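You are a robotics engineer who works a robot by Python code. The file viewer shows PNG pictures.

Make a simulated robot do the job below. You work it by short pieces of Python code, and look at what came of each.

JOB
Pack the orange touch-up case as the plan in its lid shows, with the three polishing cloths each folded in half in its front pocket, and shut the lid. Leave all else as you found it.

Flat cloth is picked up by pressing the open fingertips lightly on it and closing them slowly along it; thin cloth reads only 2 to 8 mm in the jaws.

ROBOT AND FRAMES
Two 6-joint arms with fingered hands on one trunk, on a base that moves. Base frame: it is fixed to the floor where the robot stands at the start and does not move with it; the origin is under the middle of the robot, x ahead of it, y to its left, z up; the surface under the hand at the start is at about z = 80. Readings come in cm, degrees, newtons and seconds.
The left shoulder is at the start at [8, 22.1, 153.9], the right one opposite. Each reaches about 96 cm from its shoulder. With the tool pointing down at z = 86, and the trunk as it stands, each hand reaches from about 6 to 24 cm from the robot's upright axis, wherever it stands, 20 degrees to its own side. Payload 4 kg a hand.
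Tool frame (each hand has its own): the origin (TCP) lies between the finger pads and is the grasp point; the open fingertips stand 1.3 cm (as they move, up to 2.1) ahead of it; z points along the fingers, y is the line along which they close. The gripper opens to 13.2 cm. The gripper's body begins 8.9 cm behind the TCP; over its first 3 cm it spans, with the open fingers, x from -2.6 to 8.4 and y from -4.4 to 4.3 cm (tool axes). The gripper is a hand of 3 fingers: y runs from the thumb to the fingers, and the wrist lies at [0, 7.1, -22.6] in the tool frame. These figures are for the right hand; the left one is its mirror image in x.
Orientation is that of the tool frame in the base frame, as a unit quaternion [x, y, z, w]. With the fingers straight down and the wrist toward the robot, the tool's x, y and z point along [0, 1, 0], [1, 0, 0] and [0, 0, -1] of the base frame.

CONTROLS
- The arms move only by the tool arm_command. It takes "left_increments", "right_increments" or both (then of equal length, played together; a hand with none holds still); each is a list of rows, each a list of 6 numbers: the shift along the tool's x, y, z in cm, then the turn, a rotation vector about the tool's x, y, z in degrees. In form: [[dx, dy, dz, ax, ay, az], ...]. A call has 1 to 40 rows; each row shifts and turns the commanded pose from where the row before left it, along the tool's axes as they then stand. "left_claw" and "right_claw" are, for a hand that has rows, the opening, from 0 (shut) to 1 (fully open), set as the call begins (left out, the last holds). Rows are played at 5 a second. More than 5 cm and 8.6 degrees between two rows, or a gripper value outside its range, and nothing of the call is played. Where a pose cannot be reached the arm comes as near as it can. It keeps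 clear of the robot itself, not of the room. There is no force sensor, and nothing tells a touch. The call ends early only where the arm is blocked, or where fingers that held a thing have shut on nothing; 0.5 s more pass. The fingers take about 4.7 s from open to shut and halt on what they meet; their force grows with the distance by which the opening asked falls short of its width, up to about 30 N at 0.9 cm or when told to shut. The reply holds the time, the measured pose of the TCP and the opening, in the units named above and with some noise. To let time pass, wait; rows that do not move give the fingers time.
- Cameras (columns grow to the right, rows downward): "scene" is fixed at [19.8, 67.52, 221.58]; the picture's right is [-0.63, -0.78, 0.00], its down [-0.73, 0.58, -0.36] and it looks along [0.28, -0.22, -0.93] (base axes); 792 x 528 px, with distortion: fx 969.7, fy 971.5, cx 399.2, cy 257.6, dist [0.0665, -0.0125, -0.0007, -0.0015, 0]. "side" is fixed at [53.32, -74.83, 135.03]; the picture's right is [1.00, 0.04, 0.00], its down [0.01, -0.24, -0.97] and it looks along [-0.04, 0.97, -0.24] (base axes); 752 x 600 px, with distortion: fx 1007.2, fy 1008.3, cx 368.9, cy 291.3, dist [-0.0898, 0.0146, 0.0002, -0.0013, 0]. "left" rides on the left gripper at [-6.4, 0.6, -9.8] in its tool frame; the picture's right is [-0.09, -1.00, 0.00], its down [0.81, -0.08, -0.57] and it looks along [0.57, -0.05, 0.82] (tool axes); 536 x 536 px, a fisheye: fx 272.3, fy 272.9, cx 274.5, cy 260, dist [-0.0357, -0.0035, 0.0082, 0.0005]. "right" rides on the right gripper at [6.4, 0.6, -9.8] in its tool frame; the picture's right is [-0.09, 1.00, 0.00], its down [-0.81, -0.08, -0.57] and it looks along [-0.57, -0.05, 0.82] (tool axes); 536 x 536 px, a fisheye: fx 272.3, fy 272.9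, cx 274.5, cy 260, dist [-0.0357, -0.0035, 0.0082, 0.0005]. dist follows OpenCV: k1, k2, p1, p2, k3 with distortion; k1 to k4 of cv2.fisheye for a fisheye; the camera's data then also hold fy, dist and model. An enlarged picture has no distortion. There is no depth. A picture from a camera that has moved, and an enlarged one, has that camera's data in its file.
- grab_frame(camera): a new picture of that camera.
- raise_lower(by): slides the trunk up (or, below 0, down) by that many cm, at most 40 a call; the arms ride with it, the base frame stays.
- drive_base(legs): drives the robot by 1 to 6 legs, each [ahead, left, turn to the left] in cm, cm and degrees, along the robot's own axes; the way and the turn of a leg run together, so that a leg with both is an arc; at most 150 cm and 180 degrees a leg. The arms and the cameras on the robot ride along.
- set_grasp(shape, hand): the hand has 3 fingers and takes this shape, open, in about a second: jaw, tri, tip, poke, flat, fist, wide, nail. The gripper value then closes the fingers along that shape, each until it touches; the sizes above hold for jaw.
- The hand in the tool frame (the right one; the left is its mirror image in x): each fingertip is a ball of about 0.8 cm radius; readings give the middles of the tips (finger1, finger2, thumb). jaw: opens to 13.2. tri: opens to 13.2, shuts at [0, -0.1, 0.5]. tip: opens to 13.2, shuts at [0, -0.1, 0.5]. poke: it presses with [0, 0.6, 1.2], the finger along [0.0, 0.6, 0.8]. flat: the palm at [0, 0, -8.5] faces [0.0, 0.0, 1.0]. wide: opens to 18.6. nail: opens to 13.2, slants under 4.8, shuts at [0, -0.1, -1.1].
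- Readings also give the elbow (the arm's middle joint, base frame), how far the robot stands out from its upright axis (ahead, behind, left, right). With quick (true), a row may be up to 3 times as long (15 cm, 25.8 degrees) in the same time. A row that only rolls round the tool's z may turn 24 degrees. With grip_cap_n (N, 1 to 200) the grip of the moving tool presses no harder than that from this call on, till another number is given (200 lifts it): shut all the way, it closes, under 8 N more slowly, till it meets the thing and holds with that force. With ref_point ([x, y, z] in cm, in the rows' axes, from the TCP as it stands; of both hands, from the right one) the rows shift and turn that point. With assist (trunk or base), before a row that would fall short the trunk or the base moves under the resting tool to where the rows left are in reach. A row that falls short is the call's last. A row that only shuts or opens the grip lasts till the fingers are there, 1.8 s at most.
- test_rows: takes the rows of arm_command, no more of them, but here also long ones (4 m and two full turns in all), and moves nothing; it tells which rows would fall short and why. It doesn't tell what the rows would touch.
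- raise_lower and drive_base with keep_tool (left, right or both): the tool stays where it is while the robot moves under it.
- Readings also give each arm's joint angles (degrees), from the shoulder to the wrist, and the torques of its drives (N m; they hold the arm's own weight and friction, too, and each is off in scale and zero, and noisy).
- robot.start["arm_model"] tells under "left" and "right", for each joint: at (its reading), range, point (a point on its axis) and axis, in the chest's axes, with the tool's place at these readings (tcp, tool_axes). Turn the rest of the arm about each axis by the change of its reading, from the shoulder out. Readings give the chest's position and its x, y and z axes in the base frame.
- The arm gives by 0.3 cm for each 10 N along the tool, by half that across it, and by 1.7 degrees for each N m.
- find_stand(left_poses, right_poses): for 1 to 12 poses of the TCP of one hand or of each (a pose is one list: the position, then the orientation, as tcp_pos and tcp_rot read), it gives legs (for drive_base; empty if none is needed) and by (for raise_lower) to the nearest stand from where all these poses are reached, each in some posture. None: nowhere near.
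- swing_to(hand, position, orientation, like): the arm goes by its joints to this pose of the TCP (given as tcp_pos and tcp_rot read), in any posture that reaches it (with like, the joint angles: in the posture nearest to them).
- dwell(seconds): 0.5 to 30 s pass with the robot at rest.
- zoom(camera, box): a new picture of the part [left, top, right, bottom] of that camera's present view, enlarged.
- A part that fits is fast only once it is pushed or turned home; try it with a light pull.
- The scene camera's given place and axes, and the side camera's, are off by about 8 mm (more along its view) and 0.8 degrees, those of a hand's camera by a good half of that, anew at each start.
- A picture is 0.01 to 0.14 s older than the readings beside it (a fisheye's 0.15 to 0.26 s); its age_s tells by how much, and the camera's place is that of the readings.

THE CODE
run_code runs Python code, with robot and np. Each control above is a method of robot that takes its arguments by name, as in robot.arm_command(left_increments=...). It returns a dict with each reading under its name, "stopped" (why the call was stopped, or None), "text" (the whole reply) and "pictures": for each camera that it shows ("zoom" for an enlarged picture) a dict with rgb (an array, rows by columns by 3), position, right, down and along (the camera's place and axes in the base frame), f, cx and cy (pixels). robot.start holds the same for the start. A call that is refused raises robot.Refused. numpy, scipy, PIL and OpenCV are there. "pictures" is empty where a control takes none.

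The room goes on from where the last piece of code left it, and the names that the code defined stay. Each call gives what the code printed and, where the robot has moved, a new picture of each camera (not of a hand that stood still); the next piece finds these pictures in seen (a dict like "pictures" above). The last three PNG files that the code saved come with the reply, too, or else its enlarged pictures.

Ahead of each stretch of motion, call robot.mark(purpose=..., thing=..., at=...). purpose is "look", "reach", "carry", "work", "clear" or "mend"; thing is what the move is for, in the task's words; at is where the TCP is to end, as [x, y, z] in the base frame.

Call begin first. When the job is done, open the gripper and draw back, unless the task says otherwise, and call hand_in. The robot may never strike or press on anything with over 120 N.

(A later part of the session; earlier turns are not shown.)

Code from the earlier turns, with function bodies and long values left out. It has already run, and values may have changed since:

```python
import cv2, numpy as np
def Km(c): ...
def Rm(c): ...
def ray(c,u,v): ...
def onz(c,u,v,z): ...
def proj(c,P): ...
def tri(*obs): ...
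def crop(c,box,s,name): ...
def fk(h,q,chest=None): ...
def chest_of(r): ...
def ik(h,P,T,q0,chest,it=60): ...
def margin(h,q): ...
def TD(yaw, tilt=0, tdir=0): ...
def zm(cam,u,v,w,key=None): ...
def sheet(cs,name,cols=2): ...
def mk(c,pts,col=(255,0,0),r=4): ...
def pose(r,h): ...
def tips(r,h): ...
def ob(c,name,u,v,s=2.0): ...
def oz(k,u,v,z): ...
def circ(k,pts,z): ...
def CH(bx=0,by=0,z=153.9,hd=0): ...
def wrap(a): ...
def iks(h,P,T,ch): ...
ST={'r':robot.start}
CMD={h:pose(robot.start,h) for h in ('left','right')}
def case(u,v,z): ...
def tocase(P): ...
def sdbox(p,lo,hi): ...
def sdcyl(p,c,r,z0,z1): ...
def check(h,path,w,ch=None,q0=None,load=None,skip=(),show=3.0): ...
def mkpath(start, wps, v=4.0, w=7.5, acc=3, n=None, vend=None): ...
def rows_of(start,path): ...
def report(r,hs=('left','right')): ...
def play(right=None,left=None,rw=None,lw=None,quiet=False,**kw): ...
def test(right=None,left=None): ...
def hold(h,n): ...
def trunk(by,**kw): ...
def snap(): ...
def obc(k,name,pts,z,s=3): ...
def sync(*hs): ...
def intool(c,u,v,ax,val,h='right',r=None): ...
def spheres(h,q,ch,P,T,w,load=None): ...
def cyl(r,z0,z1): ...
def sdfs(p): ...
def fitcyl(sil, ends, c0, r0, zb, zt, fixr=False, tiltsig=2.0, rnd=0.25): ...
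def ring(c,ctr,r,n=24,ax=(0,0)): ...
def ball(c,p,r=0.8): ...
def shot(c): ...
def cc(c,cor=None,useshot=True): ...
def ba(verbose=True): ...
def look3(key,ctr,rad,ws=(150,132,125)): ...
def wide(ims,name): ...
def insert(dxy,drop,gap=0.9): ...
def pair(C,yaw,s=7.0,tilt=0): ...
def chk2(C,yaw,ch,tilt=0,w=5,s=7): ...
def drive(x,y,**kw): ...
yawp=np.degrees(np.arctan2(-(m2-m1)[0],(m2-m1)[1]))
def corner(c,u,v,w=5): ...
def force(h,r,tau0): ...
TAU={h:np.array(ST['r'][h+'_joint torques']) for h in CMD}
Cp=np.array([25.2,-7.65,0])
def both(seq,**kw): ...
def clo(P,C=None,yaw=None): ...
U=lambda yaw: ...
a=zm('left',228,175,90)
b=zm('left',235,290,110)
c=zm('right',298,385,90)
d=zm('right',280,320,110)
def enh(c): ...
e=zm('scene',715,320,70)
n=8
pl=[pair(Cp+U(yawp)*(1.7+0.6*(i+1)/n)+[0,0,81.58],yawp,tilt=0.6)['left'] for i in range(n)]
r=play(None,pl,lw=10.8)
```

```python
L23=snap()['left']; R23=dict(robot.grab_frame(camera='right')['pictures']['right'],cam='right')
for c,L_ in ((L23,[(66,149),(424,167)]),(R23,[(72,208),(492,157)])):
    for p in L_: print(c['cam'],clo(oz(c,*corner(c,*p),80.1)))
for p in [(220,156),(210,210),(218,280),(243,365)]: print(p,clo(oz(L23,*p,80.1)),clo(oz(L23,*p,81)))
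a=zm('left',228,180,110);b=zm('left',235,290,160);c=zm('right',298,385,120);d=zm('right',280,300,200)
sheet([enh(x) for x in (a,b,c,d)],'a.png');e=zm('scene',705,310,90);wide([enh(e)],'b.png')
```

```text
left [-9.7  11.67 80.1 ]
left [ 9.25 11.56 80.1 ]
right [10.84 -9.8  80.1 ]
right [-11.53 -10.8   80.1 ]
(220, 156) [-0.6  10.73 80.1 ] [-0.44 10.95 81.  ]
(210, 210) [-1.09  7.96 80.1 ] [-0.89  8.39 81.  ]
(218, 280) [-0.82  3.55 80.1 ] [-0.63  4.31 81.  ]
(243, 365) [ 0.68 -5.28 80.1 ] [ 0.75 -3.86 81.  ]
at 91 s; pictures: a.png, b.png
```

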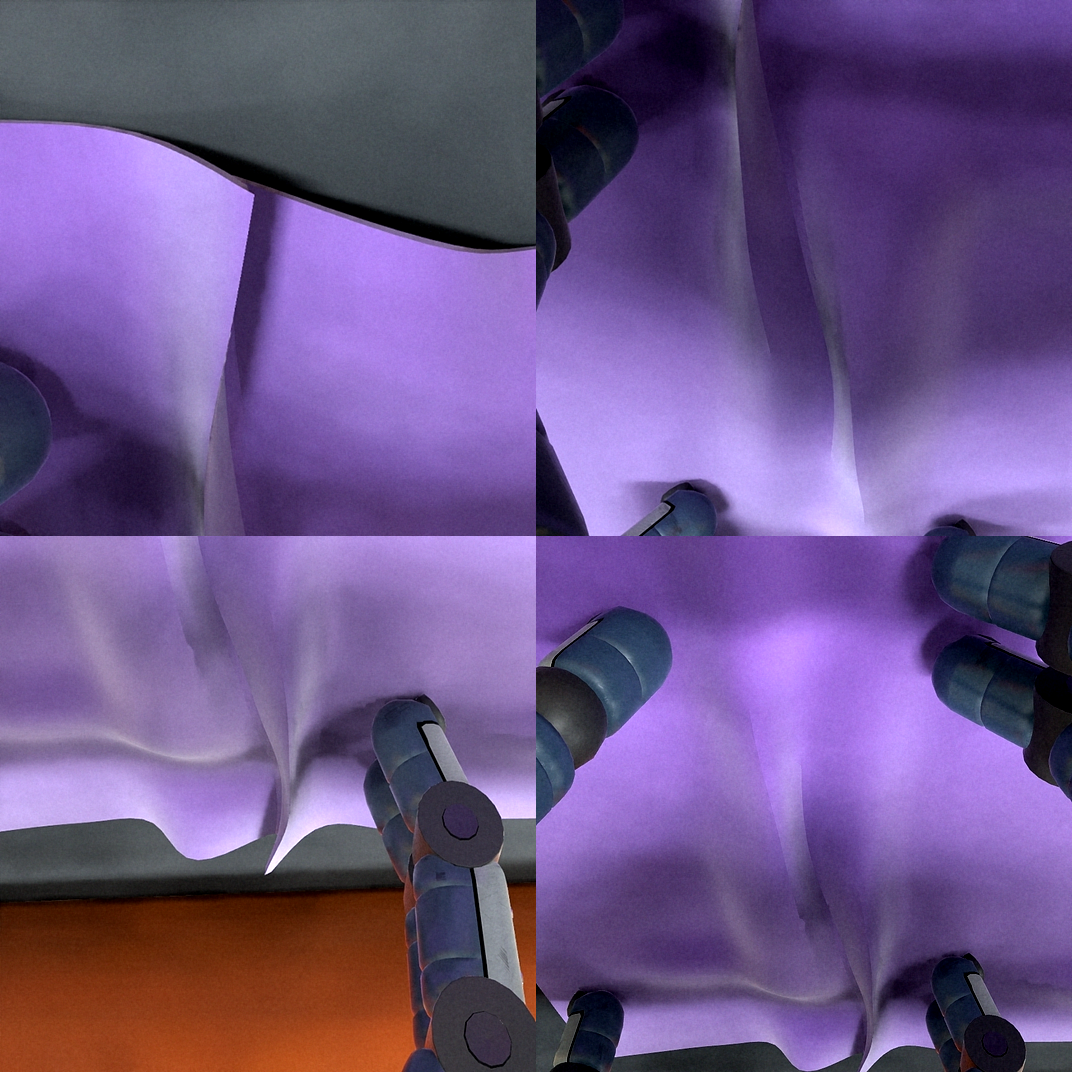

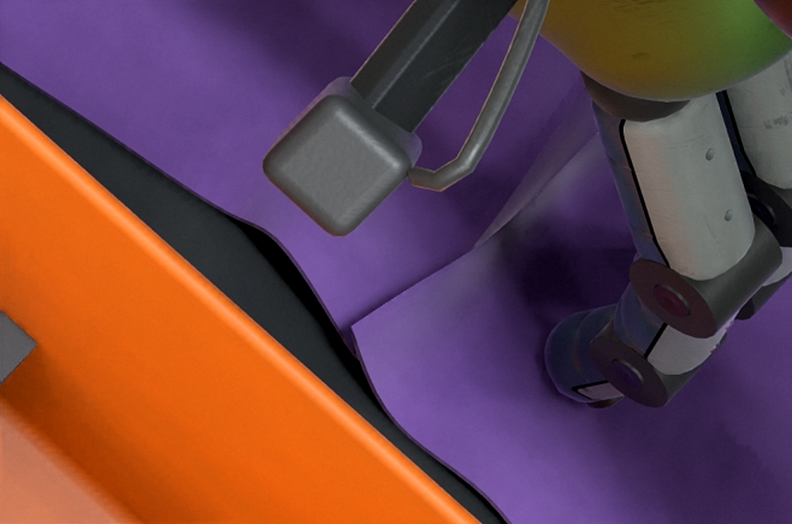

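```python
def hp(h,u,z,tilt=0,C=None,yaw=None,s=7.0):
    C=Cp if C is None else C; yaw=yawp if yaw is None else yaw
    return pair(np.array([C[0],C[1],z])+U(yaw)*u,yaw,s,tilt)[h]
pl=[hp('left',2.3,82.3,.6),hp('left',2.2,82.8,.7)]+[hp('left',u,82.85,1.5) for u in np.linspace(2.0,-0.5,10)]+[hp('left',-0.5,z,1.5) for z in (82.7,82.4,82.0,81.7,81.5,81.42)]
pr=[hp('right',0,82.1,.3),hp('right',-.1,82.5,.8)]+[hp('right',-0.35,82.5,1.5)]*10+[hp('right',-0.35,z,1.5) for z in (82.45,82.25,81.95,81.7,81.52,81.45)]
r=play(pr,pl,rw=2.4,lw=2.5)
for h in CMD: print(h,[clo(t) for t in tips(r,h)],force(h,r,TAU[h])[0])
a=zm('right',280,235,200);b=zm('left',275,235,200);wide([enh(a),enh(b)],'a.png')
```

```text
STOPPED t: 92.3
left_tcp_pos: [26.48, -0.55, 82.63]
left_tcp_rot: [0.734, -0.679, -0.005, 0.008]
left_width: 2.75
left_shape: jaw
left_fingertips: [[-1.16, 2.33, 0.46], [1.17, 2.24, 0.46], [-0.02, -2.08, 0.34]]
left_joint angles: [-19.2, -2.9, 0.0, 96.6, -17.1, -58.1, -152.0]
left_joint torques: [0.51, 7.38, 0.38, 7.67, -0.08, 0.22, 0.05]
left_elbow: [-12.8, 10.3, 107.0]
right_tcp_pos: [25.4, -14.65, 82.46]
right_tcp_rot: [0.734, -0.679, -0.01, 0.009]
right_width: 2.45
right_shape: jaw
right_fingertips: [[1.24, 1.91, 0.5], [-1.26, 1.88, 0.51], [-0.04, -1.96, 0.24]]
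right_joint angles: [-28.5, -0.4, 0.0, 93.6, -17.4, -58.3, -151.3]
right_joint torques: [0.29, 11.53, -4.78, 9.24, -0.24, 0.15, -0.09]
right_elbow: [-11.5, -31.6, 107.2]
left joints allow a turn about the tool's z of: [10.0, -100.0]
right joints allow a turn about the tool's z of: [50.0, -10.0]
trunk travel left (down, up): [-69.9, 14.1]
robot x, y, heading: [-22.43, -11.26, 0.2]
stands out: [56.0, 29.0, 31.0, 32.0]
chest position: [-22.32, -11.15, 144.67]
chest axes: [[1.0, -0.0003, -0.0018], [0.0003, 1.0, -0.0001], [0.0018, 0.0001, 1.0]]
stopped in row 4 (left hand): the held thing left the tool; the commanded pose is now the measured one
right tcp [ 25.4  -14.65  82.46] err [0.01 0.01 1.01] [0.14 0.05 0.  ] w 2.45 q [-28.5, -0.4, 0.0, 93.6, -17.4, -58.3, -151.3]
left tcp [26.48 -0.55 82.63] err [2.32 0.16 1.21] [-0.17 -0.45  0.01] w 2.75 q [-19.2, -2.9, 0.0, 96.6, -17.1, -58.1, -152.0]
t 92.3 stopped stopped in row 4 (left hand): the held thing left the tool; the commanded pose is now the measured one chest [-22.32, -11.15, 144.67] base [-22.43, -11.26, 0.2]
left [array([-0.51,  8.14, 82.21]), array([-0.42,  5.81, 82.22]), array([ 3.9 ,  7.  , 82.25])] [ 1.55  0.75 -2.18]
right [array([-2.27, -8.23, 82.01]), array([-2.24, -5.73, 82.  ]), array([ 1.61, -6.95, 82.17])] [ 1.82  1.66 -1.76]
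at 92 s; pictures: scene, right, left, side, a.png
```

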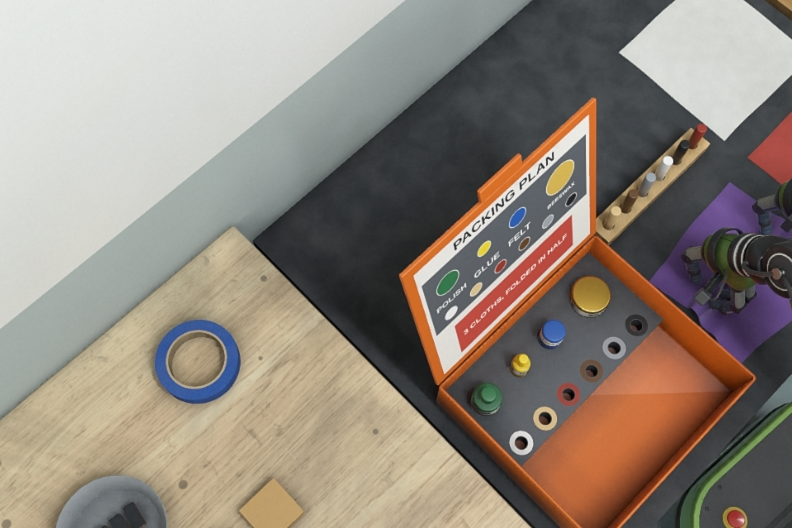

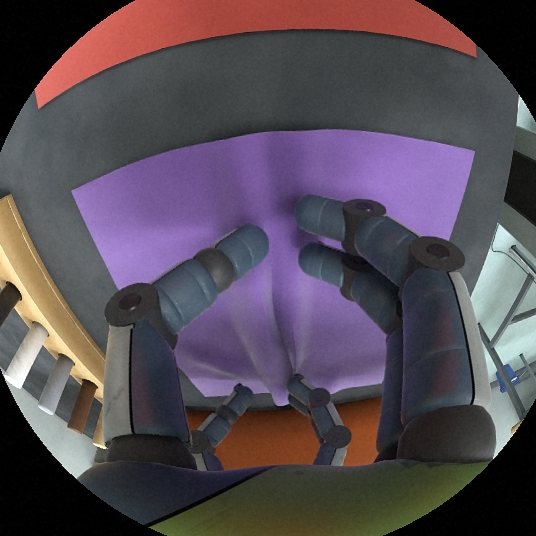

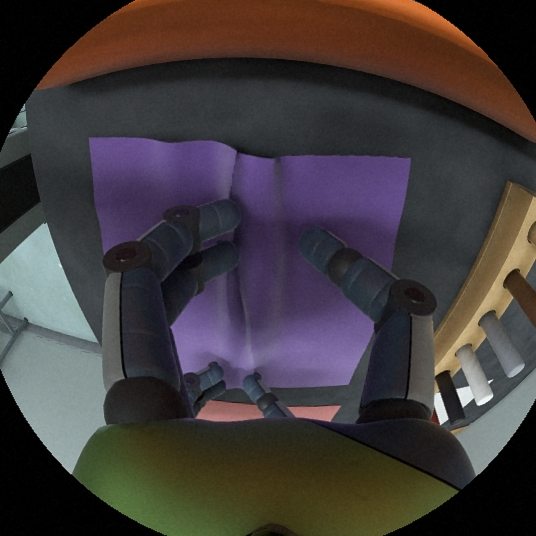

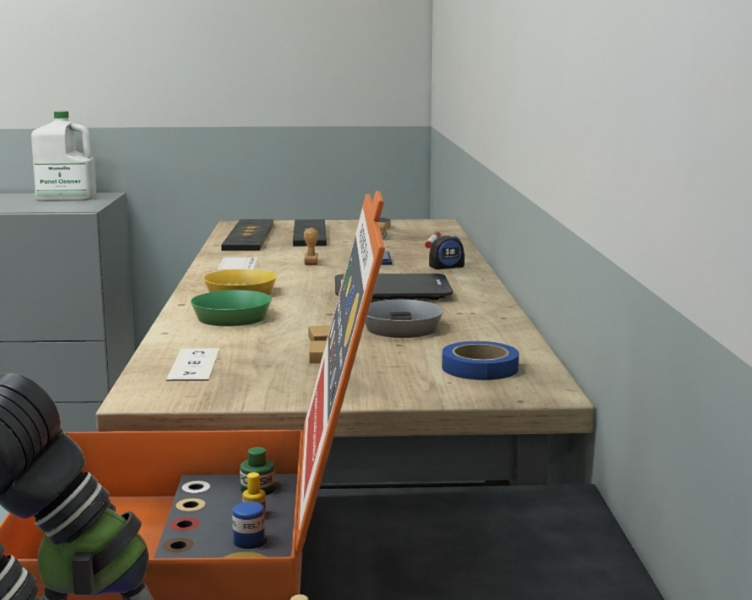

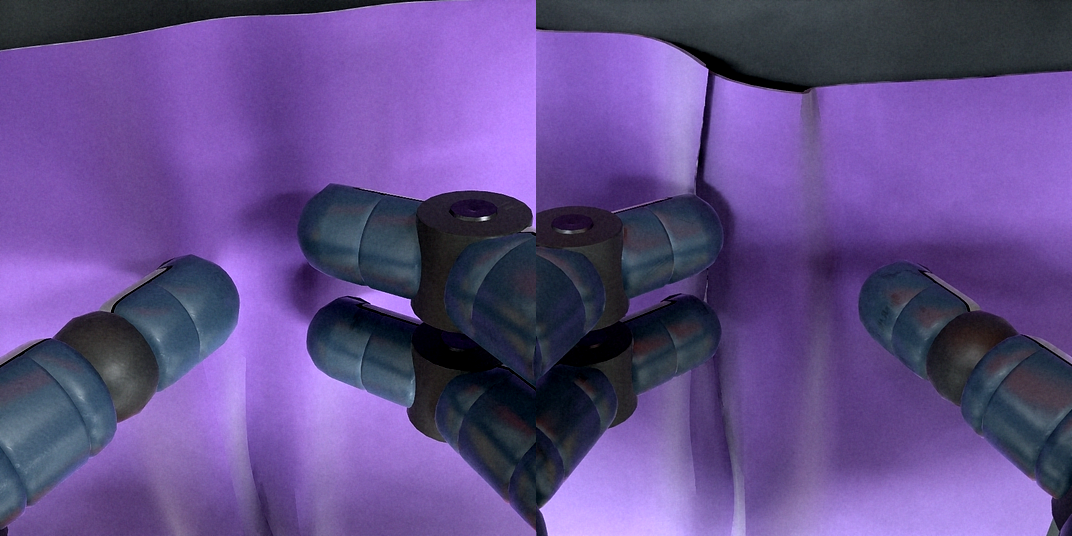

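```python
sync(); S24=snap()
for cam,L_ in (('left',[(89,138),(411,158)]),('right',[(71,190),(475,152)])):
    for p in L_: print(cam,clo(oz(S24[cam],*corner(S24[cam],*p),80.1)))
for p in [(236,151),(277,158),(238,245),(243,320),(280,240)]: print(p,clo(oz(S24['left'],*p,81.2)))
for p in [(268,300),(265,180),(272,360)]: print(p,clo(oz(S24['right'],*p,80.8)))
a=zm('right',285,375,130);b=zm('scene',705,310,90);wide([enh(a),enh(b)],'a.png')
```

```text
left [-9.39 11.94 80.1 ]
left [ 8.47 11.7  80.1 ]
right [ 10.91 -10.64  80.1 ]
right [-11.63 -10.6   80.1 ]
(236, 151) [-0.37 10.99 81.2 ]
(277, 158) [ 1.49 10.78 81.2 ]
(238, 245) [-0.15  5.99 81.2 ]
(243, 320) [ 0.19  0.18 81.2 ]
(280, 240) [ 2.03  6.49 81.2 ]
(268, 300) [ 0.56 -2.35 80.8 ]
(265, 180) [-0.07 -9.3  80.8 ]
(272, 360) [ 0.96  3.79 80.8 ]
at 92 s; pictures: a.png
```

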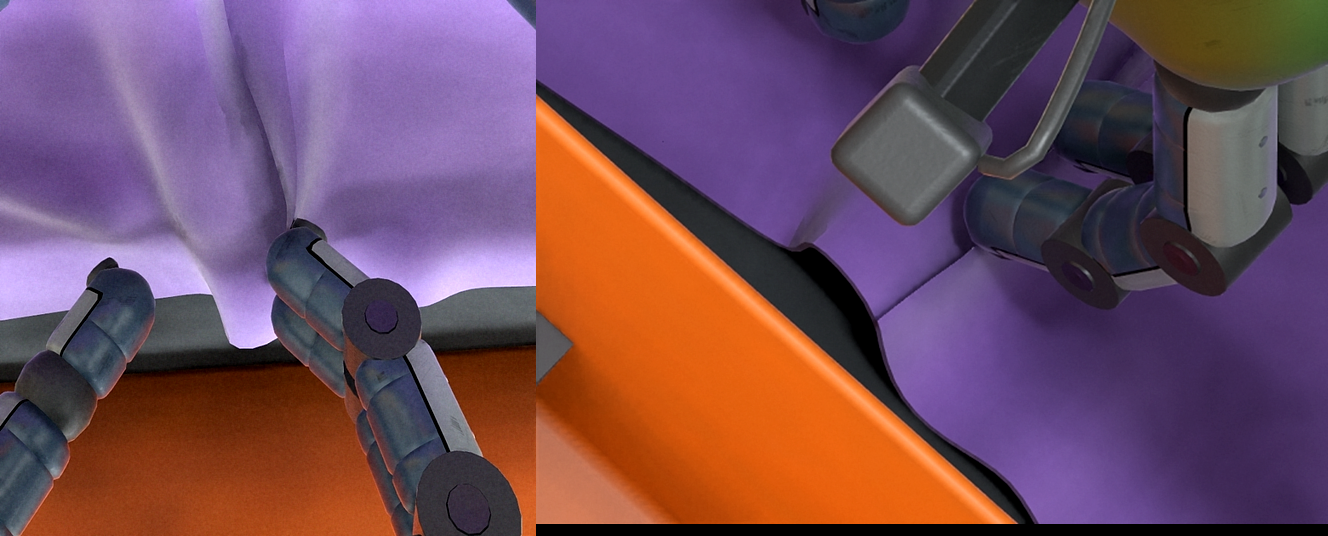

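```python
pl=[hp('left',u,z,1.5) for u,z in ((1.6,83.1),(1.0,83.3),(0.2,83.3),(-0.3,83.1),(-0.35,82.6),(-0.35,82.1),(-0.35,81.75),(-0.35,81.5),(-0.35,81.42))]
pr=[hp('right',-0.35,z,2.0) for z in (82.46,82.46,82.46,82.4,82.2,81.95,81.7,81.52,81.45)]
r=play(pr,pl)
for h in CMD: print(h,[clo(t) for t in tips(r,h)],force(h,r,TAU[h])[0])
a=zm('right',280,235,200);b=zm('left',275,235,200);wide([enh(a),enh(b)],'a.png')
```

```text
right tcp [ 25.41 -14.65  81.55] err [0.02 0.01 0.1 ] [-0.32 -0.31 -0.15] w 2.52 q [-28.6, 0.1, 0.0, 91.6, -17.9, -57.2, -150.8]
left tcp [24.3  -0.68 81.53] err [-0.01  0.02  0.11] [ 0.22 -0.03  0.  ] w 2.41 q [-20.6, -5.5, 0.0, 97.4, -18.4, -57.4, -149.9]
t 94.7 stopped None chest [-22.4, -11.15, 144.68] base [-22.43, -11.26, 0.2]
left [array([-2.46,  8.21, 81.1 ]), array([-2.43,  5.84, 80.99]), array([ 1.71,  7.04, 81.14])] [-0.17  1.17  1.41]
right [array([-2.31, -8.21, 81.14]), array([-2.35, -5.76, 81.1 ]), array([ 1.74, -7.04, 81.11])] [1.39 1.3  1.84]
at 95 s; pictures: scene, right, left, side, a.png
```

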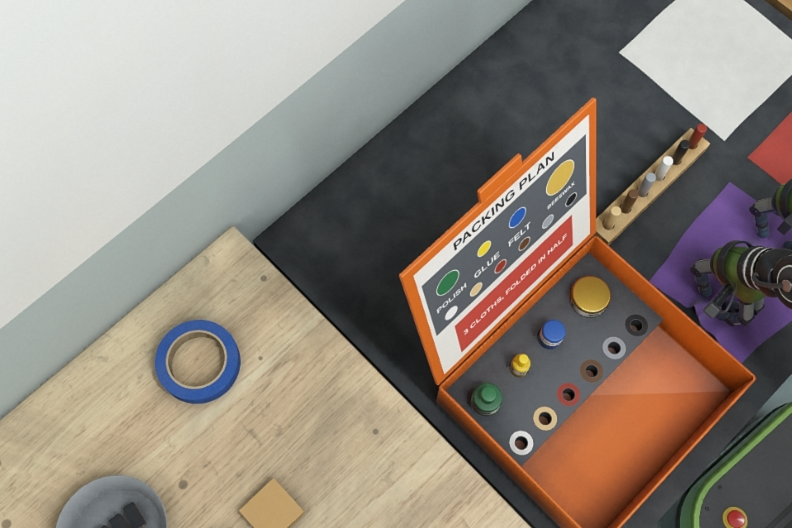

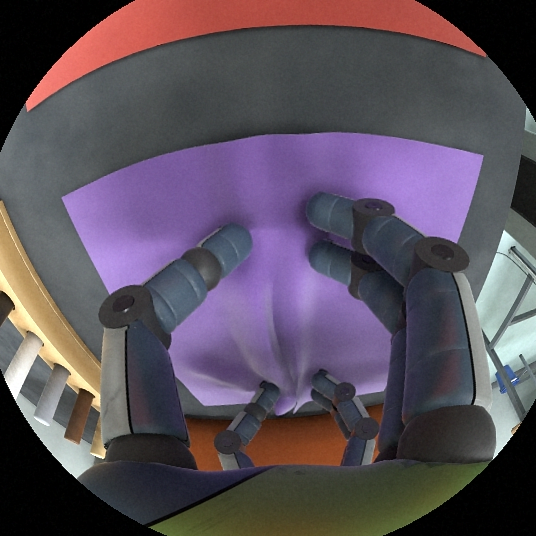

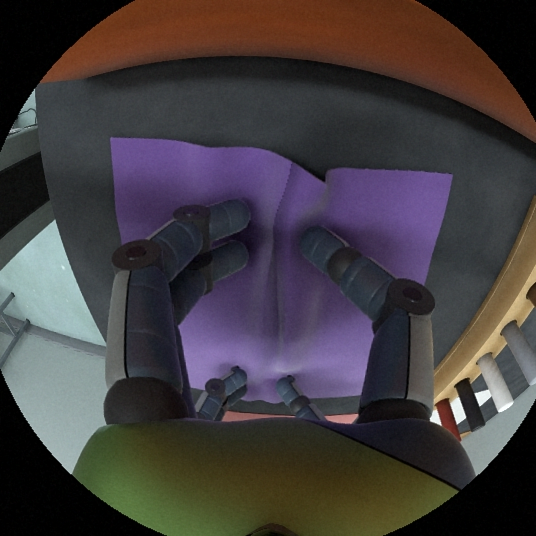

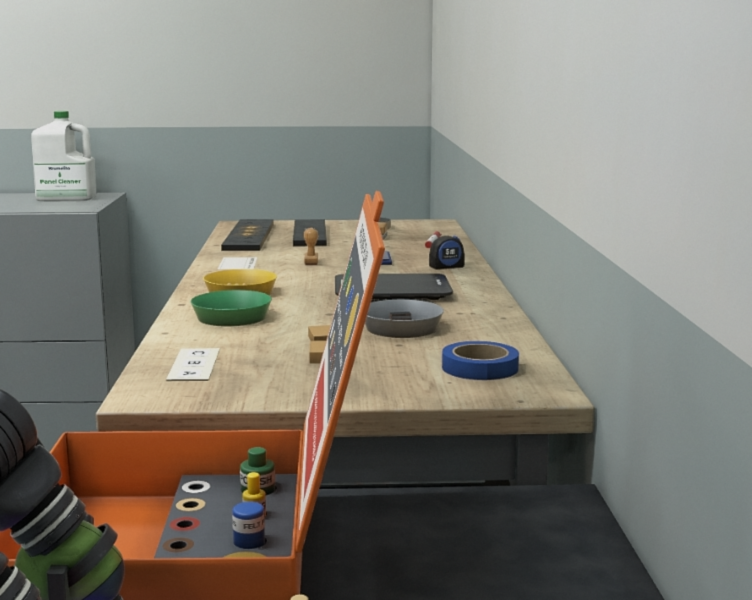

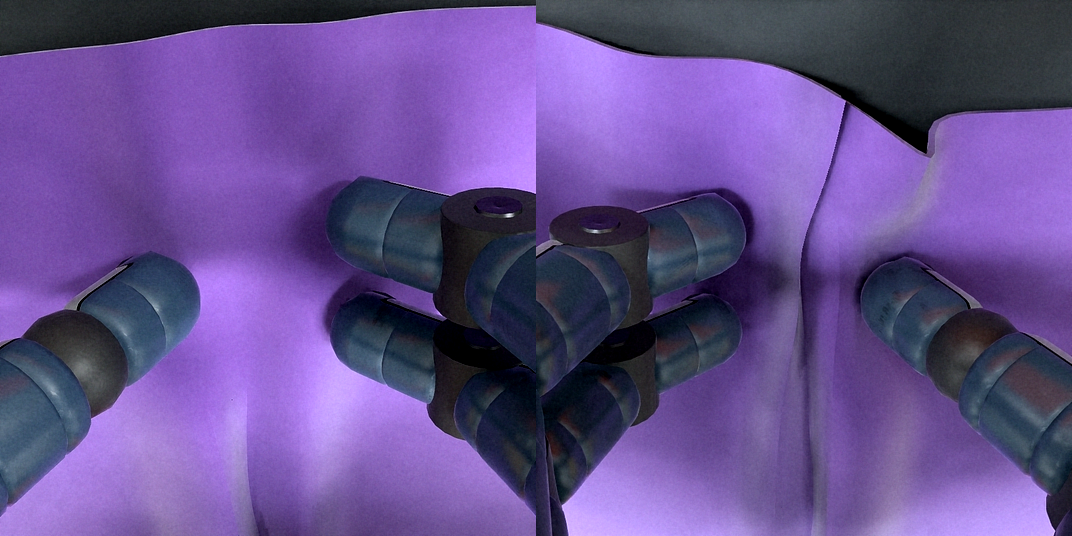

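```python
robot.mark(purpose='work',thing='purple polishing cloth',at=[25.4,-14.65,81.5])
r=play(hold('right',2),hold('left',2),rw=0,lw=0,grip_cap_n=6)
for h in CMD: print(h,[clo(t) for t in tips(r,h)],force(h,r,TAU[h])[0])
a=zm('right',285,225,150);b=zm('left',275,225,150);c=zm('right',290,380,110);d=zm('left',258,375,110);sheet([enh(x) for x in (a,b,c,d)],'a.png')
```

```text
right tcp [ 25.36 -14.62  81.52] err [-0.03  0.04  0.07] [-0.24 -0.23  0.01] w 0.0 q [-28.5, 0.1, 0.0, 91.5, -17.7, -57.2, -150.9]
left tcp [24.22 -0.7  81.58] err [-0.09 -0.    0.16] [0.29 0.21 0.  ] w 0.0 q [-20.7, -5.4, 0.0, 97.5, -18.4, -57.8, -149.8]
t 96.8 stopped None chest [-22.43, -11.15, 144.66] base [-22.44, -11.26, 0.2]
left [array([-1.39,  8.17, 80.99]), array([-1.76,  5.86, 81.2 ]), array([ 0.15,  7.07, 81.15])] [-0.49  0.74  2.99]
right [array([-0.52, -8.17, 81.16]), array([-0.91, -5.75, 81.09]), array([ 0.48, -6.95, 81.23])] [2.75 2.35 0.25]
at 97 s; pictures: scene, right, left, side, a.png
```

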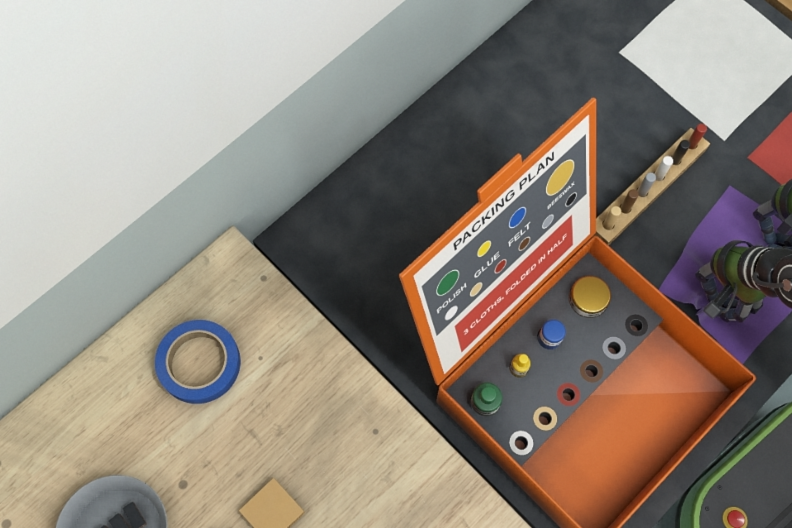

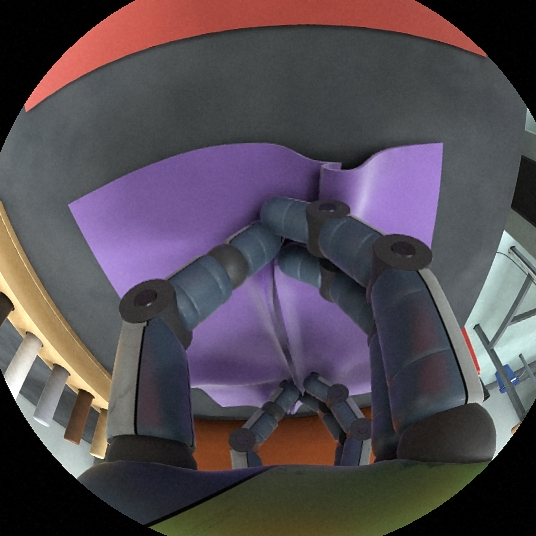

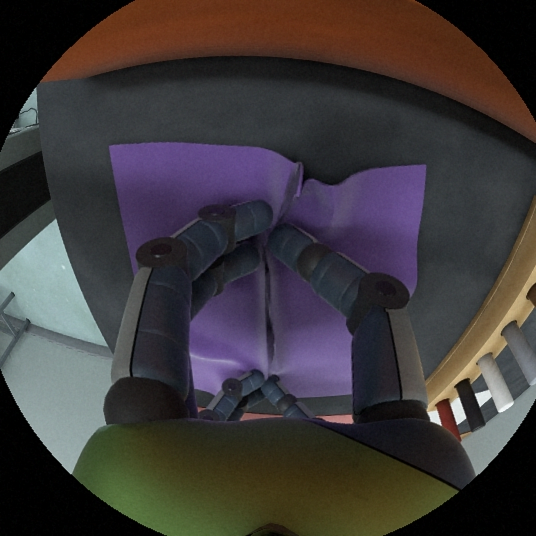

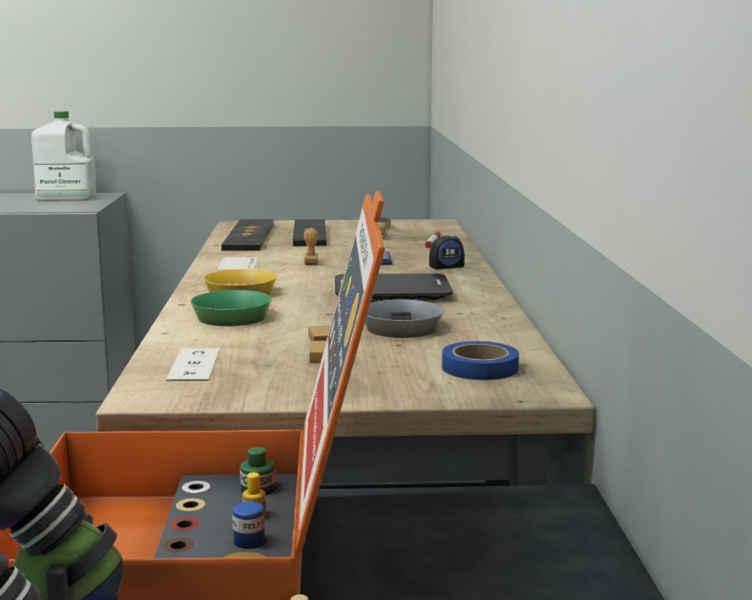

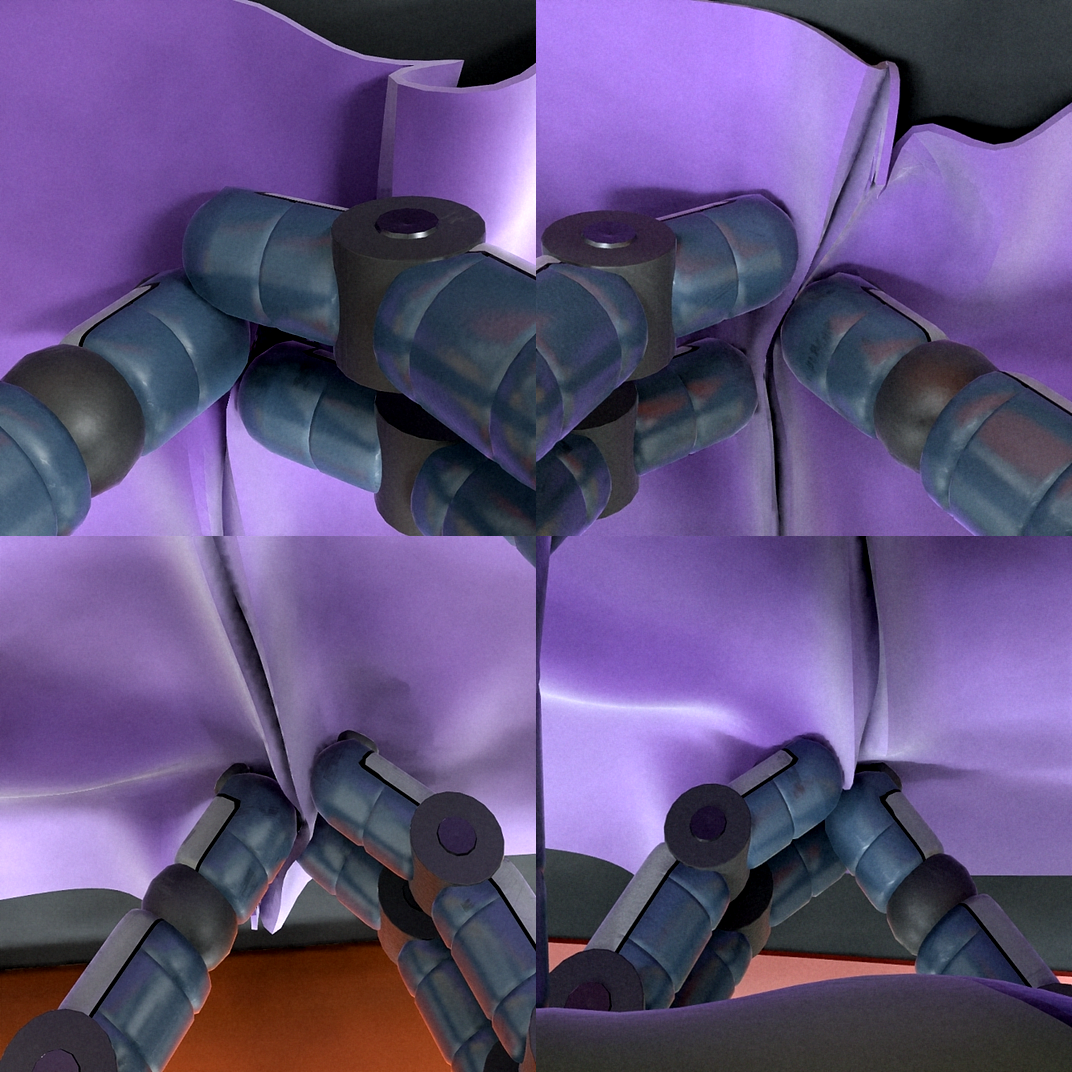

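```python
robot.mark(purpose='carry',thing='purple polishing cloth',at=[22.5,16.5,84])
zs=(81.7,82.2,83,84,85,85.7,86)
r=play([hp('right',-.35,z,2) for z in zs],[hp('left',-.35,z,1.5) for z in zs])
for h in CMD: print(h,r[h+'_fingertips'])
a=zm('right',285,225,200);b=zm('left',275,225,200);c=zm('right',290,360,160);d=zm('left',258,355,160);sheet([enh(x) for x in (a,b,c,d)],'a.png')
```

```text
right tcp [ 25.37 -14.68  85.96] err [-0.02 -0.02 -0.04] [-0.16 -0.14 -0.15] w 0.0 q [-28.5, -0.1, 0.0, 99.2, -16.4, -64.4, -153.4]
left tcp [24.32 -0.7  85.99] err [ 0.01 -0.   -0.01] [0.05 0.12 0.  ] w 0.0 q [-20.7, -5.6, 0.0, 104.9, -17.1, -64.6, -152.5]
t 98.7 stopped None chest [-22.34, -11.15, 144.67] base [-22.43, -11.26, 0.2]
left [[-1.2, 0.79, 0.64], [1.15, 1.31, 0.41], [0.03, -0.52, 0.39]]
right [[1.17, 0.23, 0.58], [-1.21, 0.51, 0.44], [-0.05, -0.72, 0.32]]
at 99 s; pictures: scene, right, left, side, a.png
```

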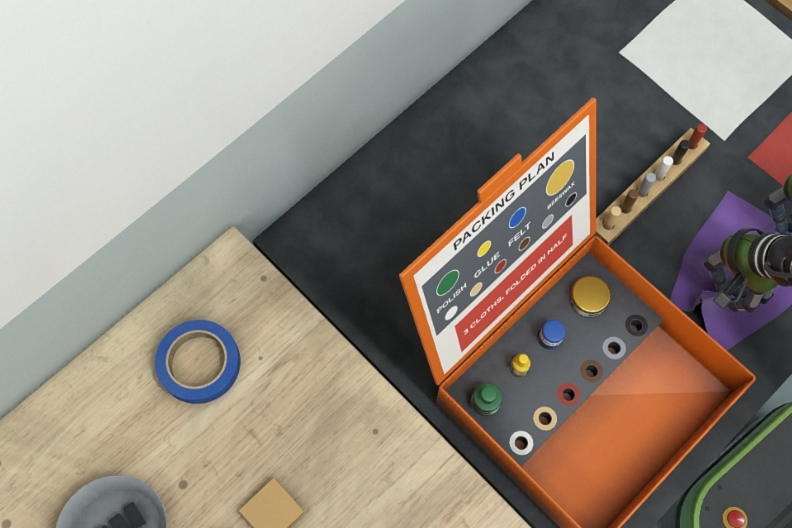

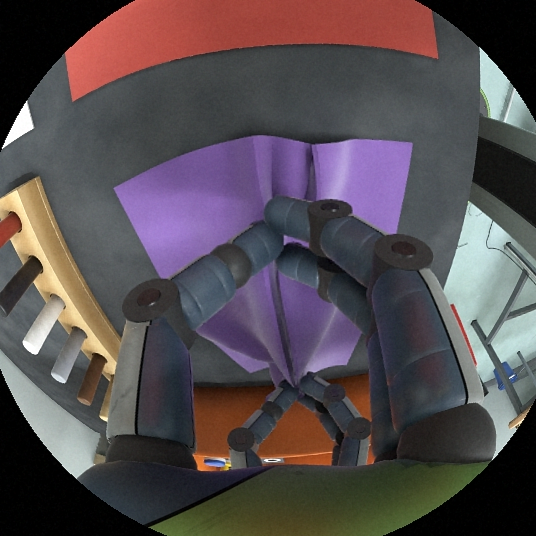

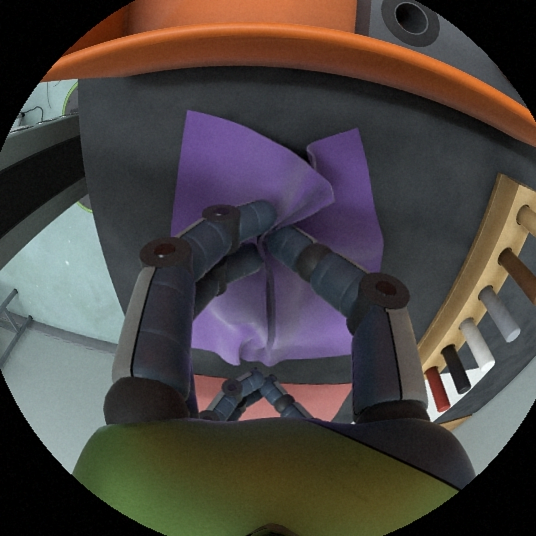

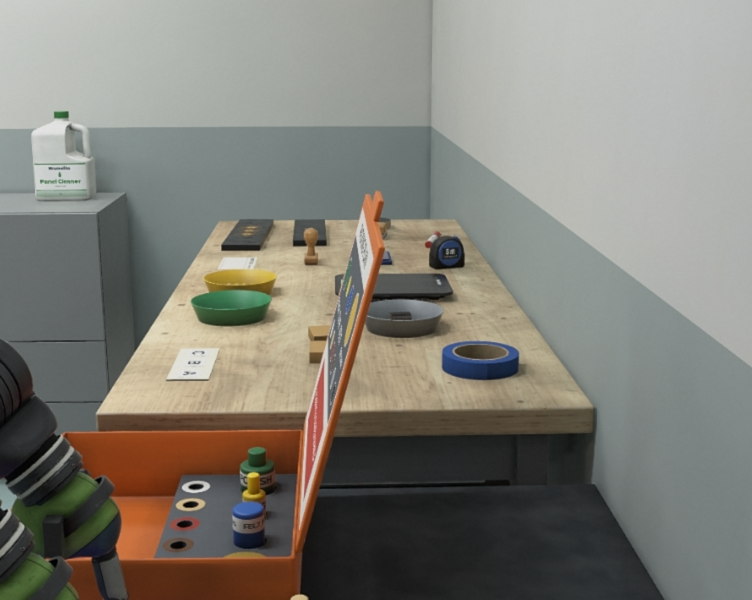

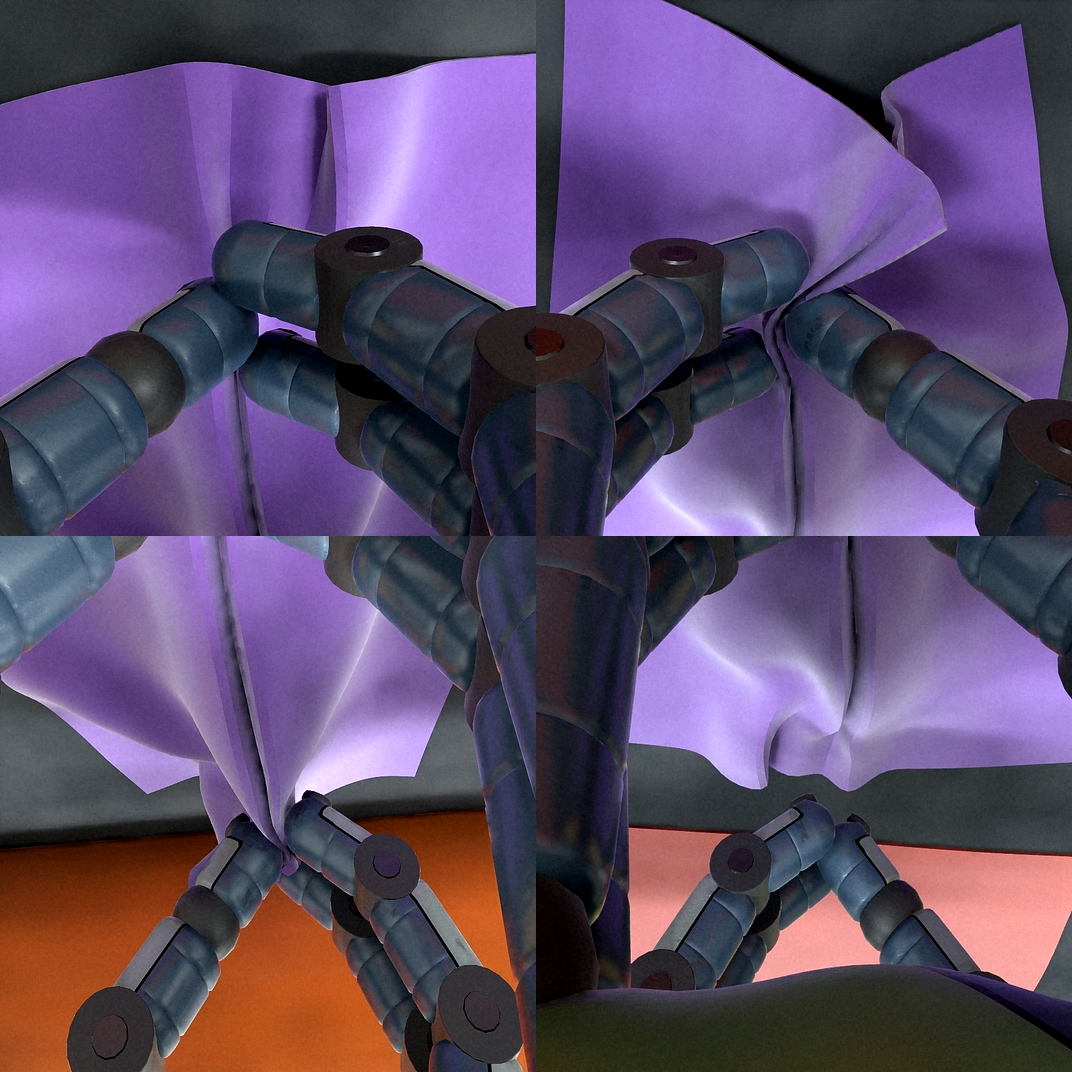

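```python
S26=snap()
for cam,L_ in (('left',[(188,110),(358,128)]),('right',[(113,188),(412,143)])):
    for p in L_: print(cam,clo(oz(S26[cam],*corner(S26[cam],*p),80.1)))
for p in [(256,135),(275,137),(312,143),(345,140),(313,195),(337,195),(268,195),(277,275),(283,330)]: print(p,clo(oz(S26['right'],*p,80.2)),clo(oz(S26['right'],*p,81.5)))
for p in [(240,363),(270,365),(269,340),(241,340),(270,300)]: print(p,clo(oz(S26['left'],*p,80.2)),clo(oz(S26['left'],*p,81.5)))
a=zm('scene',745,255,132);wide([enh(a)],'a.png')
```

```text
left [-6.42 12.72 80.1 ]
left [ 4.01 12.44 80.1 ]
right [10.16 -9.28 80.1 ]
right [ -9.39 -10.08  80.1 ]
(256, 135) [  0.24 -10.79  80.2 ] [  0.17 -10.98  81.5 ]
(275, 137) [ -0.8  -10.56  80.2 ] [ -0.78 -10.76  81.5 ]
(312, 143) [ -2.86 -10.04  80.2 ] [ -2.66 -10.29  81.5 ]
(345, 140) [ -4.82 -10.15  80.2 ] [ -4.45 -10.39  81.5 ]
(313, 195) [-2.77 -6.78 80.2 ] [-2.58 -7.3  81.5 ]
(337, 195) [-4.28 -6.67 80.2 ] [-3.96 -7.2  81.5 ]
(268, 195) [-0.04 -7.04 80.2 ] [-0.08 -7.54 81.5 ]
(277, 275) [-0.03 -0.93 80.2 ] [-0.07 -1.95 81.5 ]
(283, 330) [ 0.    5.18 80.2 ] [-0.04  3.64 81.5 ]
(240, 363) [ -2.73 -11.8   80.2 ] [-2.58 -9.79 81.5 ]
(270, 365) [  0.55 -11.69  80.2 ] [ 0.45 -9.69 81.5 ]
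(269, 340) [ 0.12 -7.2  80.2 ] [ 0.06 -5.55 81.5 ]
(241, 340) [-2.59 -7.58 80.2 ] [-2.45 -5.9  81.5 ]
(270, 300) [-0.17 -1.84 80.2 ] [-0.22 -0.62 81.5 ]
at 99 s; pictures: a.png
```

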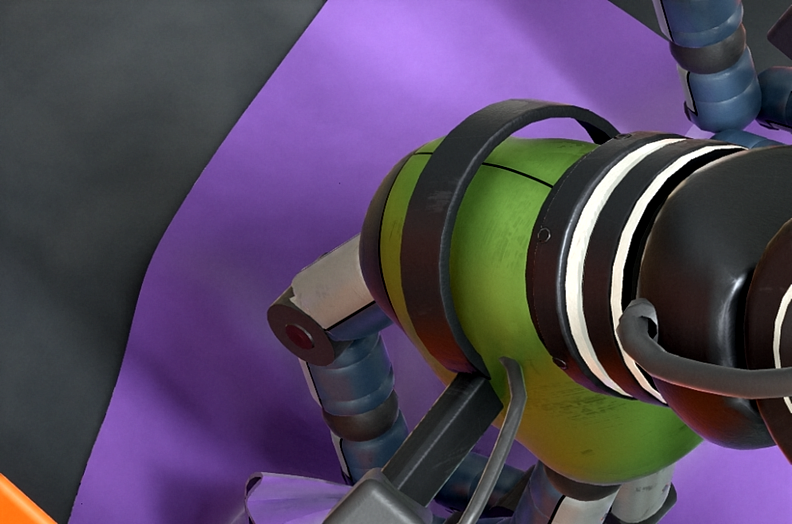

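```python
robot.mark(purpose='mend',thing='purple polishing cloth',at=[25.7,-13.6,81.5])
pr=[hp('right',u,z,t,s=s) for u,z,t,s in ((-.3,85.9,1.8,6.9),(-.2,85.6,1.5,6.6),(-.05,85.1,1.2,6.3),(.05,84.4,1,6.1),(.05,83.6,1,6),(.05,82.8,1,6),(.05,82.1,1,6),(.05,81.7,1,6),(.05,81.52,1,6))]
r=play(pr,rw=2.6)
print([clo(t) for t in tips(r,'right')],force('right',r,TAU['right'])[0])
a=zm('right',285,235,180);d=zm('left',262,335,110);wide([enh(x) for x in (a,d)],'a.png')
```

```text
right tcp [ 25.69 -13.61  81.57] err [-0.03  0.02  0.05] [-0.05  0.21  0.01] w 2.45 q [-29.8, 0.8, 0.0, 90.7, -18.9, -56.9, -149.2]
t 101.0 stopped None chest [-22.35, -11.15, 144.67] base [-22.43, -11.26, 0.2]
[array([-2.12, -7.17, 81.02]), array([-2.13, -4.74, 80.94]), array([ 2.18, -6.01, 81.08])] [ 2.22  1.67 -0.31]
at 101 s; pictures: scene, right, side, a.png
```

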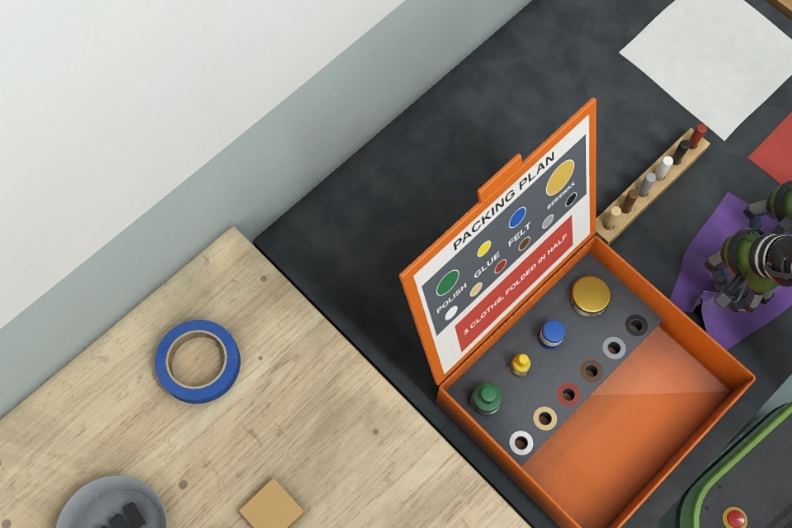

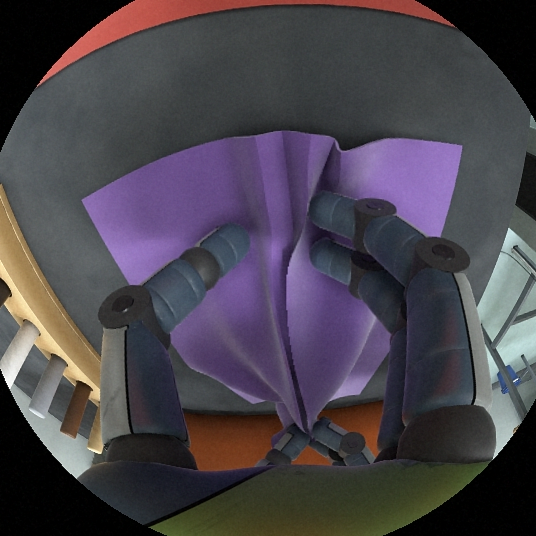

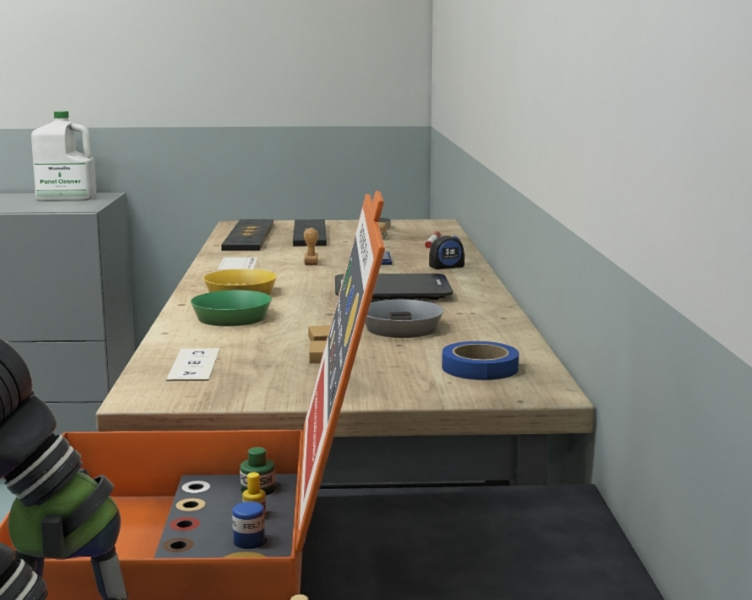

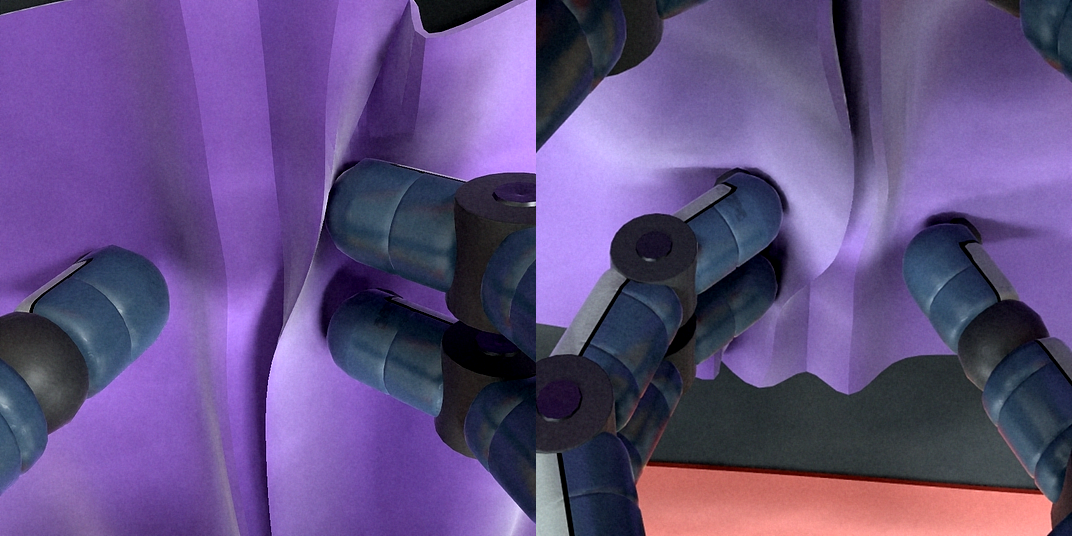

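```python
r=play(hold('right',2),rw=0,grip_cap_n=12)
print([clo(t) for t in tips(r,'right')])
a=zm('right',285,235,150);d=zm('left',262,335,110)
pr=[hp('right',u,z,t,s=s) for u,z,t,s in ((.05,81.8,1,6),(0,82.4,1,6),(-.1,83.3,1.2,6.05),(-.2,84.4,1.3,6.1),(-.3,85.4,1.5,6.2),(-.35,86,1.5,6.3))]
r=play(pr); print(r['right_fingertips'])
b=zm('right',285,235,200);c=zm('left',262,350,150);sheet([enh(x) for x in (a,d,b,c)],'a.png')
```

```text
right tcp [ 25.68 -13.61  81.59] err [-0.04  0.02  0.07] [-0.13  0.13  0.01] w 0.0 q [-29.8, 0.7, 0.0, 90.8, -18.9, -56.9, -149.2]
t 102.7 stopped None chest [-22.35, -11.15, 144.67] base [-22.43, -11.26, 0.2]
[array([-0.41, -7.17, 80.93]), array([-0.45, -4.76, 80.99]), array([ 0.86, -5.94, 81.02])]
right tcp [ 25.33 -13.99  85.98] err [-0.01 -0.03 -0.02] [-0.09 -0.37 -0.16] w 0.0 q [-29.6, -0.1, 0.0, 99.1, -17.5, -63.9, -152.0]
t 104.5 stopped None chest [-22.34, -11.15, 144.67] base [-22.43, -11.26, 0.2]
[[1.19, 0.41, 0.67], [-1.23, 0.35, 0.58], [0.05, -0.94, 0.47]]
at 105 s; pictures: scene, right, side, a.png
```

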